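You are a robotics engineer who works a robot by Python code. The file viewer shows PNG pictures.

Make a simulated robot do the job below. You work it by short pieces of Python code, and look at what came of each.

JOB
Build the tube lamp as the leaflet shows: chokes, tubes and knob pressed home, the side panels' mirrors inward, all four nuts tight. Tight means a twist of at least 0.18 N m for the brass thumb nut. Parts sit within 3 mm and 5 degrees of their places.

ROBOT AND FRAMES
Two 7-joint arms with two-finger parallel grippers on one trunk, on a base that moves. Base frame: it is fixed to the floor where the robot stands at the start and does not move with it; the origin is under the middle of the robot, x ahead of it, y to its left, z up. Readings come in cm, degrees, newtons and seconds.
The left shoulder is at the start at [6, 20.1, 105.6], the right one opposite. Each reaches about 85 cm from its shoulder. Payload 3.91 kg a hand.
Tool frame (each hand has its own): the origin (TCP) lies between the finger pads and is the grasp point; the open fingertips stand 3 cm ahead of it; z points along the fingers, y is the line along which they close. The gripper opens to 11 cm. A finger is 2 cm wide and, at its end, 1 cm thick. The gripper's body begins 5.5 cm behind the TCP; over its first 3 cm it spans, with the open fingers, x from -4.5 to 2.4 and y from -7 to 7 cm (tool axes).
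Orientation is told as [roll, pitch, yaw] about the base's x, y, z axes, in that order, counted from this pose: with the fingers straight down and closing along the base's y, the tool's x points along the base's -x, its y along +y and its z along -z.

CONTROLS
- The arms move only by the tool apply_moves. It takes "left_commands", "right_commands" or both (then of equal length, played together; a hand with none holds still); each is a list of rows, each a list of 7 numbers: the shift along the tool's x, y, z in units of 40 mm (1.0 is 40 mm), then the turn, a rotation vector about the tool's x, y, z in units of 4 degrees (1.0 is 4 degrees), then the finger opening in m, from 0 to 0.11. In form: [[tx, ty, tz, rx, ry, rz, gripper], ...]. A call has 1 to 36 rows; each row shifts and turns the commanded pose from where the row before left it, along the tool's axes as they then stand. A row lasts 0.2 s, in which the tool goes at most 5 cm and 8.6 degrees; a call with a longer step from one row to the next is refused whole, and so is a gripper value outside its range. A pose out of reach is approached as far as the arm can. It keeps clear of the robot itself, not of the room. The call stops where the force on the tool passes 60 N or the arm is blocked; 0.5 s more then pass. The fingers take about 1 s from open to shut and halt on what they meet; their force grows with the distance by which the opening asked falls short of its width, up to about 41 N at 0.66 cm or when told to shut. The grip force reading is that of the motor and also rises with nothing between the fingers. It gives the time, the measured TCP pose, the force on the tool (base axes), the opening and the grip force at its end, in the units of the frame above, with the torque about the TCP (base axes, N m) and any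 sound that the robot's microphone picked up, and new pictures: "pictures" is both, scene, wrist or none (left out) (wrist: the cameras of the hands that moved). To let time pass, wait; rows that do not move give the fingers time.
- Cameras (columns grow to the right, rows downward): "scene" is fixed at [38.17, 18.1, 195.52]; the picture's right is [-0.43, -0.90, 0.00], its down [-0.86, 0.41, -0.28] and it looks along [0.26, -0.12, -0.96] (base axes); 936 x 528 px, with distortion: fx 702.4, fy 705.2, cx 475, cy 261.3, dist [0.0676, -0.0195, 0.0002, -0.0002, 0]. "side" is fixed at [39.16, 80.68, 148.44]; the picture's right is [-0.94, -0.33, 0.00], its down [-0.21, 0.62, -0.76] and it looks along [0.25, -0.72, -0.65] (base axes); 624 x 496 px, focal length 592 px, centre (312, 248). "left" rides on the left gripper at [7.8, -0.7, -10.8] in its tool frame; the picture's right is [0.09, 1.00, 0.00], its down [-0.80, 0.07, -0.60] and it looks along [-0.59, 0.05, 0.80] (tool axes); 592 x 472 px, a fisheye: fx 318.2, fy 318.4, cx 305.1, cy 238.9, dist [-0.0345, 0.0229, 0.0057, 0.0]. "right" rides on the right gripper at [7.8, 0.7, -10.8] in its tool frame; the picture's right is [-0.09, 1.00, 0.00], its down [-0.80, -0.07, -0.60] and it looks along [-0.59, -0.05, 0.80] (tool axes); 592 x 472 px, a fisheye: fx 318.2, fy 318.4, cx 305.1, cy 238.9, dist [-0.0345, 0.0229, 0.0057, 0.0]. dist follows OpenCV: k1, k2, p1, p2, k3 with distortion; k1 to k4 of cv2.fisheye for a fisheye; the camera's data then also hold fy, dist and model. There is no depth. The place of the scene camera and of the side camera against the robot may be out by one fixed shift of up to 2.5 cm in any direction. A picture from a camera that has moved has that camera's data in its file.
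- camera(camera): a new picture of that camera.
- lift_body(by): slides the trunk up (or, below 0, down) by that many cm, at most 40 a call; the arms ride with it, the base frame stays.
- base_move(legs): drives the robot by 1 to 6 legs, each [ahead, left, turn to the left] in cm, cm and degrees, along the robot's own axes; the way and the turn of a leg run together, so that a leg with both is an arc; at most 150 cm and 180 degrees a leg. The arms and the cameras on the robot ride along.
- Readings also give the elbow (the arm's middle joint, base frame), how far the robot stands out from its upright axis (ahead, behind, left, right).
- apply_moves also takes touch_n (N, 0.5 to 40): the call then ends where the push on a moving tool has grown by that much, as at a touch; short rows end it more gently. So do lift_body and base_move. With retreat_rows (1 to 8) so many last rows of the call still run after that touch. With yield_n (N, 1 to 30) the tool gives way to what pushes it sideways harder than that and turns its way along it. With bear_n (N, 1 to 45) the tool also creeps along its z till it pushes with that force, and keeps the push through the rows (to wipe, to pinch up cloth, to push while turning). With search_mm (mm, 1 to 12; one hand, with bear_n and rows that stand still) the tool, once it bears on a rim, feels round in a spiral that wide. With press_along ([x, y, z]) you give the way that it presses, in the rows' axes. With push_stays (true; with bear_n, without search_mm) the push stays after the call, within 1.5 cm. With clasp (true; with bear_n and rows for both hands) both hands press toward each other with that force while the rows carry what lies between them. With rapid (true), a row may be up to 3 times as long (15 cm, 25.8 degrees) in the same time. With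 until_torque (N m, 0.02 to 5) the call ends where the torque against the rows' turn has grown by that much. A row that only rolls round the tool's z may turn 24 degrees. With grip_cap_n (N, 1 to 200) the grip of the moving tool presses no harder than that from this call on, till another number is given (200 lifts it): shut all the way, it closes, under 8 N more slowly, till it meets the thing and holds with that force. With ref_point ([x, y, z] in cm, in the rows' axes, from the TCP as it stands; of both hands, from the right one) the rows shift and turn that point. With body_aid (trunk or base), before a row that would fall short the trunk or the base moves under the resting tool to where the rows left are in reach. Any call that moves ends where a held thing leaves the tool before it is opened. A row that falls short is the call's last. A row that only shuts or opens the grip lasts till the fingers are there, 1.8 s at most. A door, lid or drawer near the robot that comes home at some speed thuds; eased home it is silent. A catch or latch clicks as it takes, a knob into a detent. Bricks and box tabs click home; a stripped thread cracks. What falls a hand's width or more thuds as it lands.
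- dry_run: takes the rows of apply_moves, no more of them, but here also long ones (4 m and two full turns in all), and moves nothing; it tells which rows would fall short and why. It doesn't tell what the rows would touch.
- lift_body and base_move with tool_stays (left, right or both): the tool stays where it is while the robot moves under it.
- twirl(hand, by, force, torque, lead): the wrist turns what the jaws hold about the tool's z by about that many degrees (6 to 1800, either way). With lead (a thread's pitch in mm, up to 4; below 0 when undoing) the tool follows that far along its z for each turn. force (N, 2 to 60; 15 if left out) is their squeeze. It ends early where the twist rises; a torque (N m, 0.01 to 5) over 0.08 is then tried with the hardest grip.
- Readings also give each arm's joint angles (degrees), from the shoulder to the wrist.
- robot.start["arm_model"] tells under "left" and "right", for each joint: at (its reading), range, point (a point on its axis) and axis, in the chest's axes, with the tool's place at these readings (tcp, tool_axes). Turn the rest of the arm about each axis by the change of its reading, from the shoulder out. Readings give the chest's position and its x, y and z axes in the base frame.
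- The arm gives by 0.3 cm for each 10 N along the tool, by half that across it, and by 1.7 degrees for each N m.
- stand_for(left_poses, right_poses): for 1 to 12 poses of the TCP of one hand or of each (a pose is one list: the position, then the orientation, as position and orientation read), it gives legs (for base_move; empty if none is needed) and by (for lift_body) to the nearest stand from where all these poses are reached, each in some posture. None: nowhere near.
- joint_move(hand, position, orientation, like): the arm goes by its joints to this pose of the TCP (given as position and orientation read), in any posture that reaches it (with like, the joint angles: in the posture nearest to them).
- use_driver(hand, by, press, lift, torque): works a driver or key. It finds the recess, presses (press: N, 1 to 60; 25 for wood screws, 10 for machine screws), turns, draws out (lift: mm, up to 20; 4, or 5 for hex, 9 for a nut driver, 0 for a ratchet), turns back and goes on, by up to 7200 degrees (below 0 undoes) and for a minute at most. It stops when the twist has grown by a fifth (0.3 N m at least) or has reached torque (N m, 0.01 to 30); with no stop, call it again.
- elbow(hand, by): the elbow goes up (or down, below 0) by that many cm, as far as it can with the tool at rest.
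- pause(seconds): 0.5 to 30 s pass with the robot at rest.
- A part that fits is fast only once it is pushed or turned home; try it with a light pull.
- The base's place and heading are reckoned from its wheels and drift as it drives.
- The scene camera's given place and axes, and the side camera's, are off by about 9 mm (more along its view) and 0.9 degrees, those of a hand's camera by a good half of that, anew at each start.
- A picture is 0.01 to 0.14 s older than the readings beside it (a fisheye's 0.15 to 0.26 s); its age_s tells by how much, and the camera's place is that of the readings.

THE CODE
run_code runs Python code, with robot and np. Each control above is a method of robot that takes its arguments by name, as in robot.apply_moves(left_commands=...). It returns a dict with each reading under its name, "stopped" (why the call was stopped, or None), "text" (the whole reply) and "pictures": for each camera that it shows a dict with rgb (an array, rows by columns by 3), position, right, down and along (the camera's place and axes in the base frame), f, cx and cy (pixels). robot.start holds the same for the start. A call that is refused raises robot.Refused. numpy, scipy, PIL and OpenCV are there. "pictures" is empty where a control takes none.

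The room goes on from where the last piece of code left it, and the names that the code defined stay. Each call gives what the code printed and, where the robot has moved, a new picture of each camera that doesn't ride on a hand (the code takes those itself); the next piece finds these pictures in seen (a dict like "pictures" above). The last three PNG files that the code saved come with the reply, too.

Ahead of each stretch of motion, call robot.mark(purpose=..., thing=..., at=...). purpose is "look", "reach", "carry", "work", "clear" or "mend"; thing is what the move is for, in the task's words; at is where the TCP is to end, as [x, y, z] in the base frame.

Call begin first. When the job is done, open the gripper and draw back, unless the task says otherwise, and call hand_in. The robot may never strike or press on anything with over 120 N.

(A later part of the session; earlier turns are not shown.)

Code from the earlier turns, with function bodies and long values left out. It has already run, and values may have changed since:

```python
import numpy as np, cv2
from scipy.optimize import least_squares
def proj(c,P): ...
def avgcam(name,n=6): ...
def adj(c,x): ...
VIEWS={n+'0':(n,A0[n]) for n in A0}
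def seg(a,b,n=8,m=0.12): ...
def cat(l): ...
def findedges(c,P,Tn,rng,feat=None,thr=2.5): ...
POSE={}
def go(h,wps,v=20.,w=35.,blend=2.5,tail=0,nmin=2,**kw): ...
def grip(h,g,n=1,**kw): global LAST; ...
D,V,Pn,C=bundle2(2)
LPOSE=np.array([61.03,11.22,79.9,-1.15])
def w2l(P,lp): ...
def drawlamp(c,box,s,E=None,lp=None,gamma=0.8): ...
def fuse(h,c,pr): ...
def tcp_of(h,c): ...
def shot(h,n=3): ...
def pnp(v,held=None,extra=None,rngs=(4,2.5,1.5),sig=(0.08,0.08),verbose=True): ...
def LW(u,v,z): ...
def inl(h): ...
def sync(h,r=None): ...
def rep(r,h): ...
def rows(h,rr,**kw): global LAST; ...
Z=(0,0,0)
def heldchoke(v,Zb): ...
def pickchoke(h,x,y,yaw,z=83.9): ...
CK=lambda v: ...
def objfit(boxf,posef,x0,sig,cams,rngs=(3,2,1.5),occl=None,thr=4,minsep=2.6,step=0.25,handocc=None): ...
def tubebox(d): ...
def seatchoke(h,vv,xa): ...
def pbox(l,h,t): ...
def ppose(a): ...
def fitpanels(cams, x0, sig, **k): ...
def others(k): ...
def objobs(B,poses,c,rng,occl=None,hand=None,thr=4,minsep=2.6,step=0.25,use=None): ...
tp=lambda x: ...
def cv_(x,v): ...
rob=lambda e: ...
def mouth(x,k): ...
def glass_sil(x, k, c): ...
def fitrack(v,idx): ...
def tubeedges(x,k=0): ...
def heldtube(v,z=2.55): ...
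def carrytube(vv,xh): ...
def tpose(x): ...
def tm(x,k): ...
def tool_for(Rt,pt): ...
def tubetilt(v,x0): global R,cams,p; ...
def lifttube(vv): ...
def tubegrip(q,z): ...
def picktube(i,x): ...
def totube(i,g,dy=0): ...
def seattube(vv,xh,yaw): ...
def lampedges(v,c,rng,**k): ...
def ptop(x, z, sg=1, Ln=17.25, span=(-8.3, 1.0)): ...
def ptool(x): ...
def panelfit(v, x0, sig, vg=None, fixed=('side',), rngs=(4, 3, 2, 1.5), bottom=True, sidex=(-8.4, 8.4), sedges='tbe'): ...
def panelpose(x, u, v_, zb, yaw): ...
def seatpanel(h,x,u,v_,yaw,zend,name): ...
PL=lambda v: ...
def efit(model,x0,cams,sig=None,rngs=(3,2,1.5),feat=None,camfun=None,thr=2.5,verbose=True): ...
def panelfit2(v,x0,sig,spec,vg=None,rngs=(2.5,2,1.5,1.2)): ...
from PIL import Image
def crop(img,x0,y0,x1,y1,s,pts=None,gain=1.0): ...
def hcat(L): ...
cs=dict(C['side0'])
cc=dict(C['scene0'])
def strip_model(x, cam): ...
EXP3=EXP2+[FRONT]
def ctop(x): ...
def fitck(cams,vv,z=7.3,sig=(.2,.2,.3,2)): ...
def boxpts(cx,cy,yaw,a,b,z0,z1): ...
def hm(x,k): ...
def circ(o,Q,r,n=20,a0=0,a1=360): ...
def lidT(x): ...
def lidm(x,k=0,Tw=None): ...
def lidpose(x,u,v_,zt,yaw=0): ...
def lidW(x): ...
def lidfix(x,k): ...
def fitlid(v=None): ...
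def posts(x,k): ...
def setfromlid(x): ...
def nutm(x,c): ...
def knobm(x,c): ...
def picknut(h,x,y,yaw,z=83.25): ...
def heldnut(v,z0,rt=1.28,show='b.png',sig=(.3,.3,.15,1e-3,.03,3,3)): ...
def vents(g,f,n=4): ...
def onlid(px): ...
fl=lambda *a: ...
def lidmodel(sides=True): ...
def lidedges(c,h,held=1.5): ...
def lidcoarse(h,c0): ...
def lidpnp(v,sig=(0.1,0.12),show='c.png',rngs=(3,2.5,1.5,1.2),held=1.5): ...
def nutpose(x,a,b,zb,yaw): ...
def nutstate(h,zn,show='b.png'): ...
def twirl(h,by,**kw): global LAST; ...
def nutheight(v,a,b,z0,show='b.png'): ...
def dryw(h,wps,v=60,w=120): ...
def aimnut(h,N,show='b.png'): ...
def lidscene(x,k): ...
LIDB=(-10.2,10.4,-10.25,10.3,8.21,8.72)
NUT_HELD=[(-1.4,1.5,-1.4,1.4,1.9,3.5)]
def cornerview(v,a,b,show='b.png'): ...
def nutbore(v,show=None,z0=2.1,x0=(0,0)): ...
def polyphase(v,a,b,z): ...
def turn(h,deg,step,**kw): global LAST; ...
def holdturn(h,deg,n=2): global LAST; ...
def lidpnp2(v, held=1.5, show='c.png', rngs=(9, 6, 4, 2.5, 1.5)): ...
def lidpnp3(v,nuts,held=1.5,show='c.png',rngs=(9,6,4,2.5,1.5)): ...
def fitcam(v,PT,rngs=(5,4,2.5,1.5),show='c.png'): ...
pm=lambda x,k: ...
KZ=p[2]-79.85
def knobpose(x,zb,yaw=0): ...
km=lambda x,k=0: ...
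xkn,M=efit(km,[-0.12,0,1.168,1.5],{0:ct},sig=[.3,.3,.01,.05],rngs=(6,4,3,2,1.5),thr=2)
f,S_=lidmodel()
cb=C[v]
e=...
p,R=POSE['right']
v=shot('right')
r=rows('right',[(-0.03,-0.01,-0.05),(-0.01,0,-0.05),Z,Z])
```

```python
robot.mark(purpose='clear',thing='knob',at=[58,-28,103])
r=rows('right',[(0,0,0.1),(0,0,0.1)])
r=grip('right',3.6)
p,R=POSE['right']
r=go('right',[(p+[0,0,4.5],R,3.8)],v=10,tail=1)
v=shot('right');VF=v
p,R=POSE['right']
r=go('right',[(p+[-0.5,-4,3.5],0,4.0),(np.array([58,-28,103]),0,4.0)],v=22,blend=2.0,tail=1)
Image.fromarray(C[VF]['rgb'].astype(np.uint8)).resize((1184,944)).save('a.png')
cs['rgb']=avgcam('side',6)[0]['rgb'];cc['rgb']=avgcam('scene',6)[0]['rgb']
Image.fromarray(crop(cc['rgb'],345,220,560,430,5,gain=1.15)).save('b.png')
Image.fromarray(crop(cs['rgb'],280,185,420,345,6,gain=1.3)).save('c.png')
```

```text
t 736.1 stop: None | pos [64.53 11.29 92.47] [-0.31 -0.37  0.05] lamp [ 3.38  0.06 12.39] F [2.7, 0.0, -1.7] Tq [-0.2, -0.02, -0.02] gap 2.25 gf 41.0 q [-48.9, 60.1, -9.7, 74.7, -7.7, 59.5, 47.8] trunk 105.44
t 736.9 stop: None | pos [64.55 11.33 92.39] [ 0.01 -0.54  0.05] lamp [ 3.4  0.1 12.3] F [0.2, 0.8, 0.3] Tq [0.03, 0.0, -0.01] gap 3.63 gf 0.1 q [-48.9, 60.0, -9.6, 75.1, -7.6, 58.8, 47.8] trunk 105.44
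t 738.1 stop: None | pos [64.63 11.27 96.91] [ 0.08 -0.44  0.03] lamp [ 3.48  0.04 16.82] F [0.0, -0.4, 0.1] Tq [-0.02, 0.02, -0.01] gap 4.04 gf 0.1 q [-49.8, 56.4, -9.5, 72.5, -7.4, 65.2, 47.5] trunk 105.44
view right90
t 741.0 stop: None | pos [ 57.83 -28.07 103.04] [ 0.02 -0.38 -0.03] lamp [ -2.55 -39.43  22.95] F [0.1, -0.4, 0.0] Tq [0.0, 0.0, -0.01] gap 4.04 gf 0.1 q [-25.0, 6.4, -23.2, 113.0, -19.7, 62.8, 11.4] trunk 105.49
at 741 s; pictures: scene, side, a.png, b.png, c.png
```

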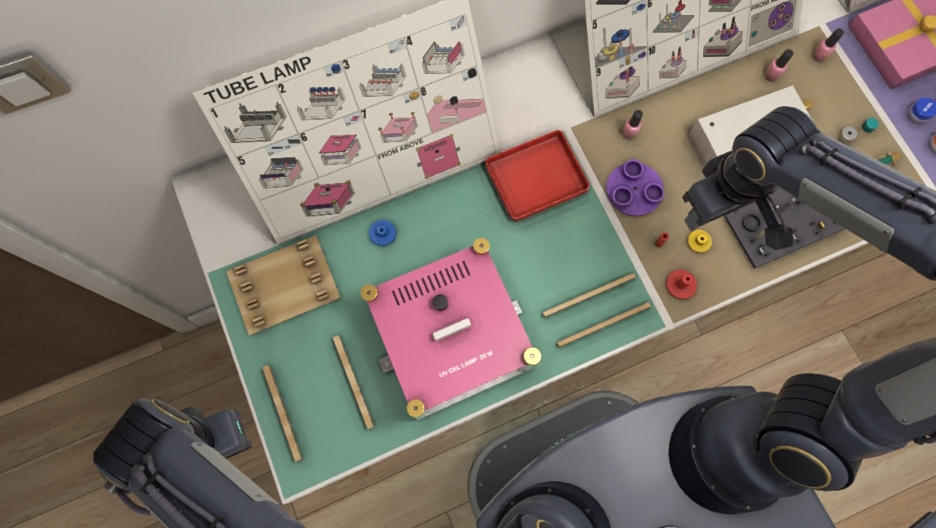

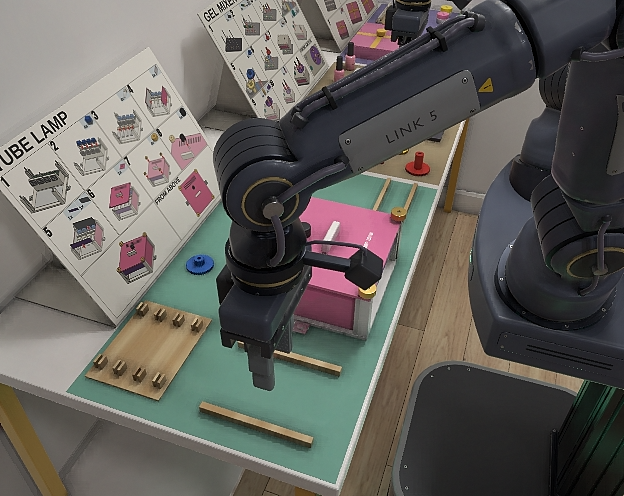

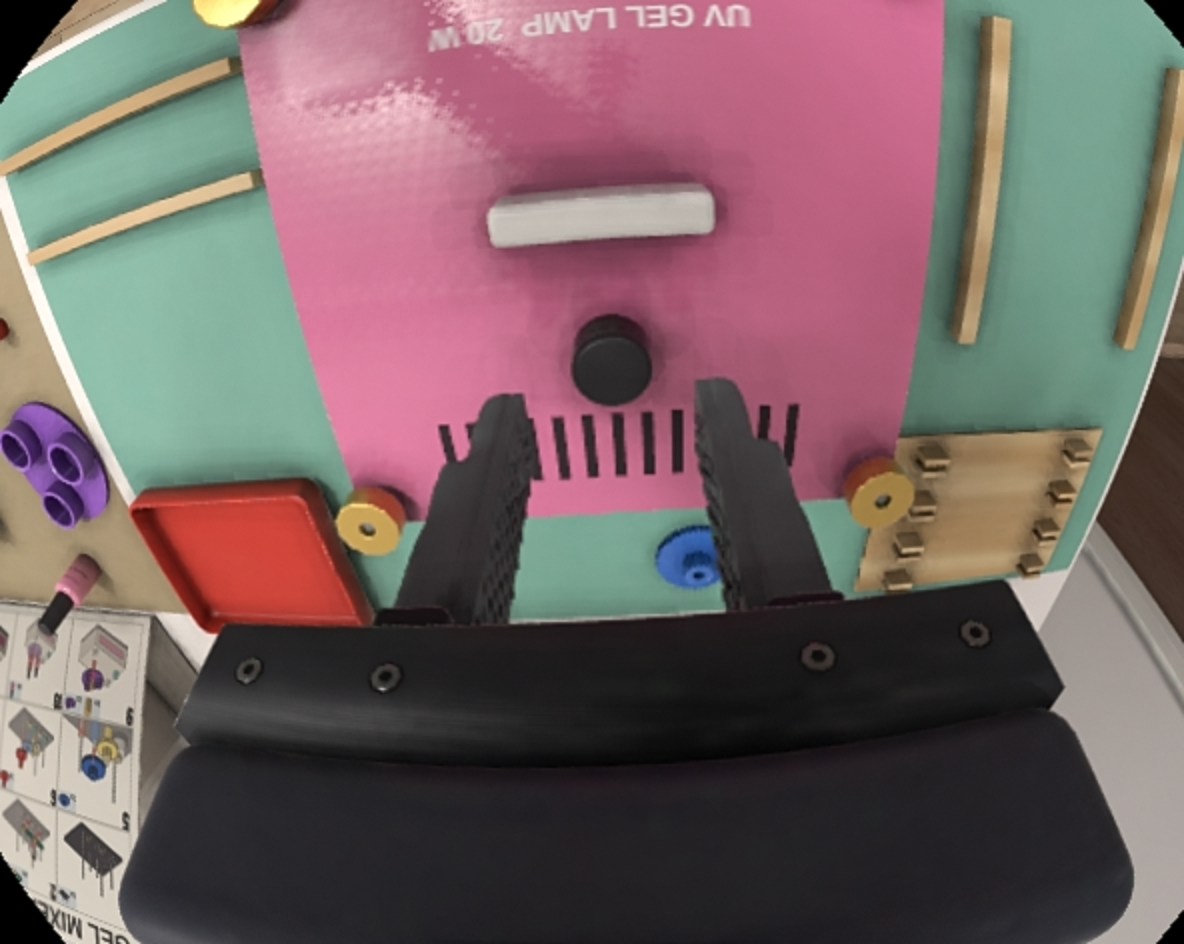

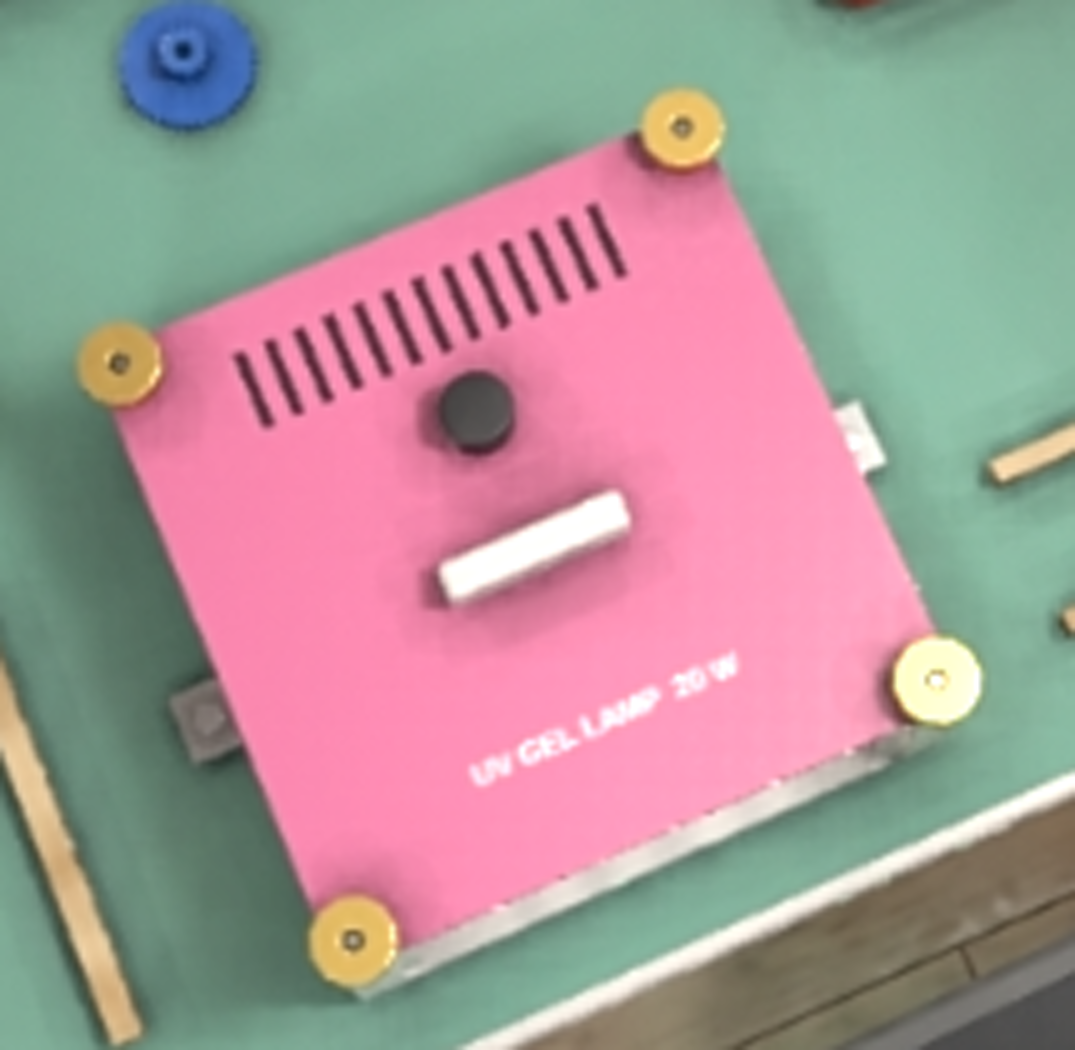

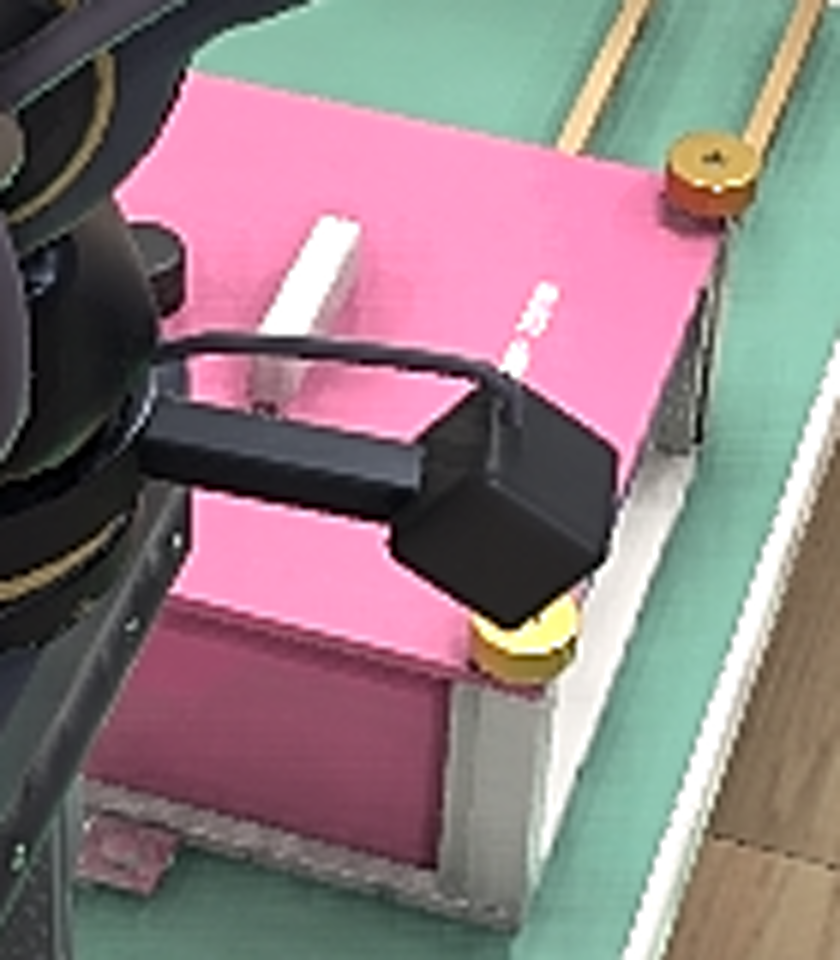

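```python
v=VF;cb=C[v];f,S_=lidmodel()
e=[lidedges(cb,'right',held=2.5),seg(f(S_,-2,0),f(S_,2.0,0),8,0)]
for a,b in[(1,1),(1,-1)]:
    o=LW(a*9.47,b*9.47,10.11);e+=[circ(o,np.eye(3),.31,10)]
fitcam(v,cat(e),rngs=(4,3,2,1.5),show=None)
def km2(x,k=0):
    return cat([circ(LW(x[0],x[1],x[2]+1.52),np.eye(3),1.165,16,-70,70),circ(LW(x[0],x[1],x[2]),np.eye(3),1.165,14,120,240)])
print('knob');x,M=efit(km2,[3.68,0,8.8],{0:C[v]},sig=[.01,.1,.4],rngs=(3,2,1.5),thr=2)
for a,b,cams in[(1,1,{'r':C[v],'s':cc}),(1,-1,{'r':C[v],'s':cc}),(-1,-1,{'r':cs,'s':cc}),(-1,1,{'r':C['right80'],'s':cc})]:
    def m(x,k):
        o=LW(a*9.47+x[0],b*9.47+x[1],x[2]);d=cams[k]['position']-o;az=np.degrees(np.arctan2(d[1],d[0]))
        return circ(o,np.eye(3),1.277,16,az+100,az+260)
    if (a,b)==(-1,1):
        hh,c0=VIEWS['right80'];pnp('right80',NUT_HELD,EXP3+[LIDB],sig=(0.2,0.1),verbose=False);cams['r']=C['right80']
    print('nut',a,b,end=' ');efit(m,[0,0,10.1],cams,sig=[.02,.02,.4],rngs=(2.5,2,1.5),thr=2)
s0=robot.start['pictures']['scene']['rgb']
Image.fromarray(np.vstack([s0,cc['rgb']]).astype(np.uint8)).save('a.png')
```

```text
[-0.04 -0.22  0.22 -0.05  0.02  0.1 ] n 93 tcp in lamp [3.450e+00 1.000e-02 1.652e+01] [ 0.15 -0.5  -0.04]
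knob
x [3.672, -0.002, 8.923] sd [0.009, 0.006, 0.02] n 30 med 0.12
nut 1 1 x [-0.013, 0.006, 10.153] sd [0.014, 0.01, 0.019] n 32 med 0.11
nut 1 -1 x [-0.011, 0.003, 10.149] sd [0.014, 0.011, 0.019] n 32 med 0.12
nut -1 -1 x [-0.006, -0.009, 10.108] sd [0.012, 0.014, 0.024] n 32 med 0.11
nut -1 1 x [0.017, 0.057, 10.433] sd [0.013, 0.01, 0.023] n 32 med 0.39
at 741 s; pictures: a.png
```

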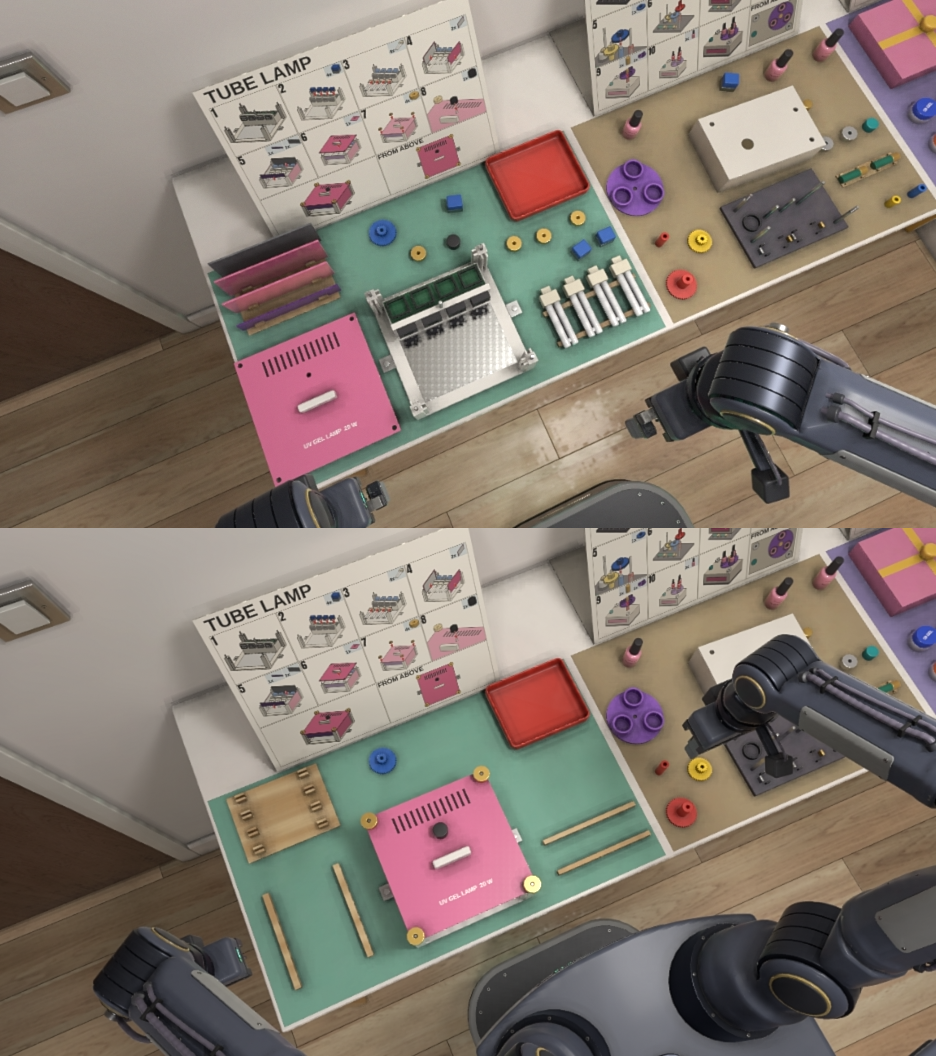

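```python
vl=shot('left')
def backPT(vv,held):
    cb=C[vv];e=[lidedges(cb,'right',held=held),seg(f(S_,-1.2,0),f(S_,1.0,0),6,0)]
    for a,b in[(1,1),(1,-1)]:
        o=LW(a*9.47,b*9.47,10.13);d=cb['position']-o;az=np.degrees(np.arctan2(d[1],d[0]))
        e+=[circ(o,np.eye(3),1.277,10,az-70,az+70),circ(o,np.eye(3),.31,10)]
    return cat(e)
def fitcam2(v,PT,rngs=(5,4,2.5,1.5)):
    h,c0=VIEWS[v];x=V.get(v,np.zeros(6)).copy()
    for rng in rngs:
        q,n,ok=findedges(adj(c0,D[h]+x),*PT,rng,None,2)
        ff=lambda x:np.concatenate([rob(((proj(adj(c0,D[h]+x),PT[0])-q)*n).sum(1)[ok]/0.3),x/np.array([.4]*3+[.15]*3)])
        s=least_squares(ff,x);x=s.x
    C[v]=adj(c0,D[h]+x);print(v,x.round(2),ok.sum(),'med',np.median(np.abs(s.fun[:-6])*.3).round(2),w2l(tcp_of(h,C[v])[0],LPOSE).round(2))
def km3(x,k=0):
    return cat([circ(LW(x[0],x[1],x[2]+1.52),np.eye(3),1.165,16,-60,60),circ(LW(x[0],x[1],x[2]),np.eye(3),1.165,14,130,230)])
for vv,hd in(('right89',0.5),('right90',2.5)):
    fitcam2(vv,backPT(vv,hd));efit(km3,[3.68,0,8.85],{0:C[vv]},sig=[.001,.1,.4],rngs=(3,2,1.5),thr=2)
# front-left nut in the side picture: lower rim of the knurl, against the front-right one
pts=np.vstack([circ(LW(-9.47,b*9.47,z),np.eye(3),1.277,20)[0] for b in(-1,1) for z in(10.12,9.1)]);q=proj(cs,pts)
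Image.fromarray(hcat([crop(cs['rgb'],350,272,385,307,14,q,gain=1.2),crop(cs['rgb'],381,196,416,231,14,q,gain=1.2)])).save('b.png')
Image.fromarray(C[vl]['rgb'].astype(np.uint8)).resize((1184,944)).save('a.png')
```

```text
view left91
right89 [-0.04  0.13  0.06  0.08  0.07  0.06] 120 med 0.12 [ 3.5   0.03 12.4 ]
x [3.68, -0.007, 8.901] sd [0.001, 0.006, 0.007] n 30 med 0.13
right90 [-0.04 -0.21  0.23 -0.05  0.02  0.09] 111 med 0.12 [3.450e+00 1.000e-02 1.652e+01]
x [3.68, -0.002, 8.911] sd [0.001, 0.007, 0.01] n 30 med 0.12
at 741 s; pictures: b.png, a.png
```

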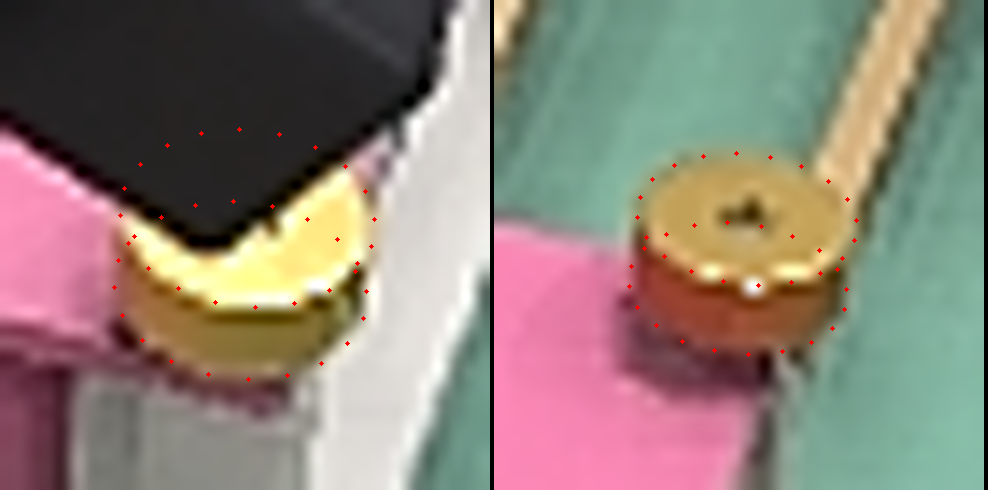

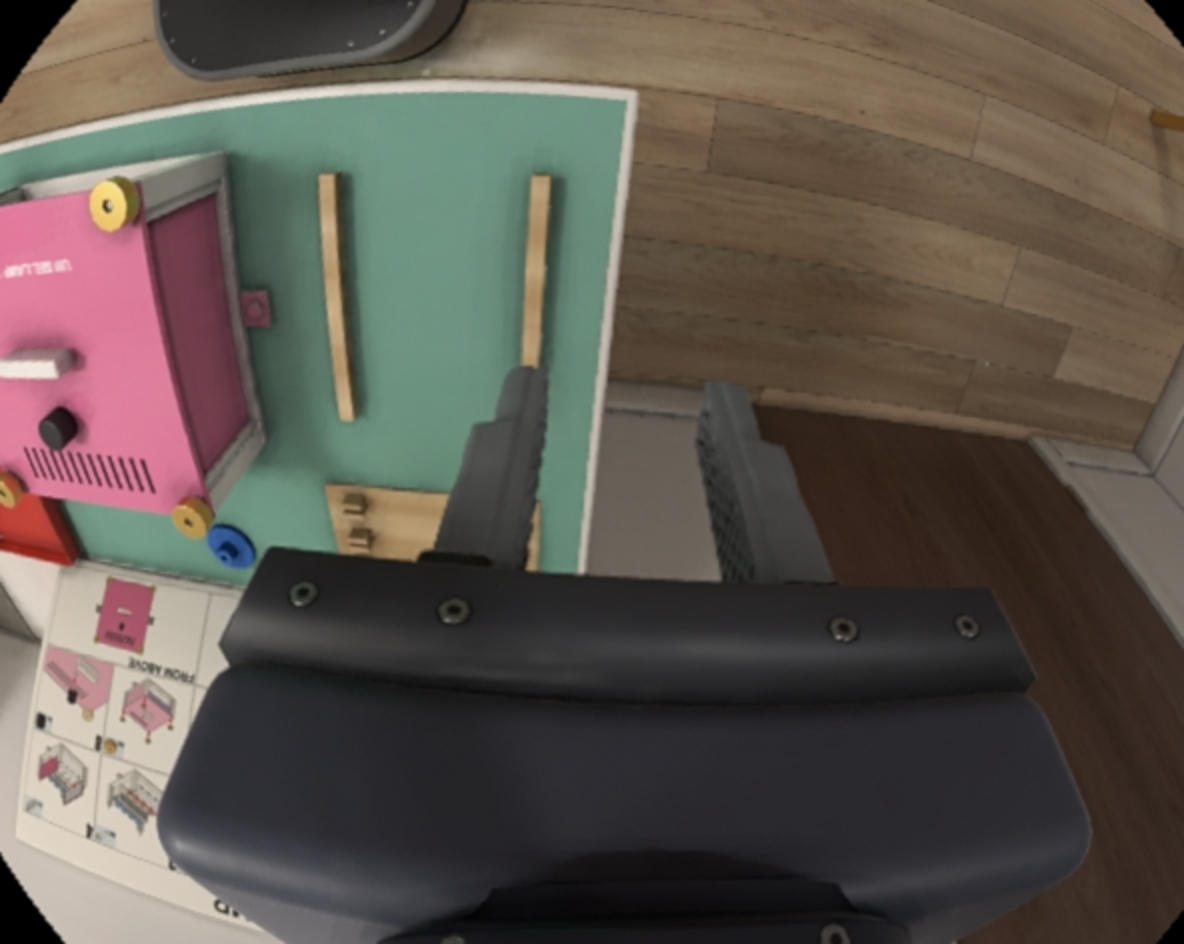

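Request:
hand_in()

```text
Handed in.
```

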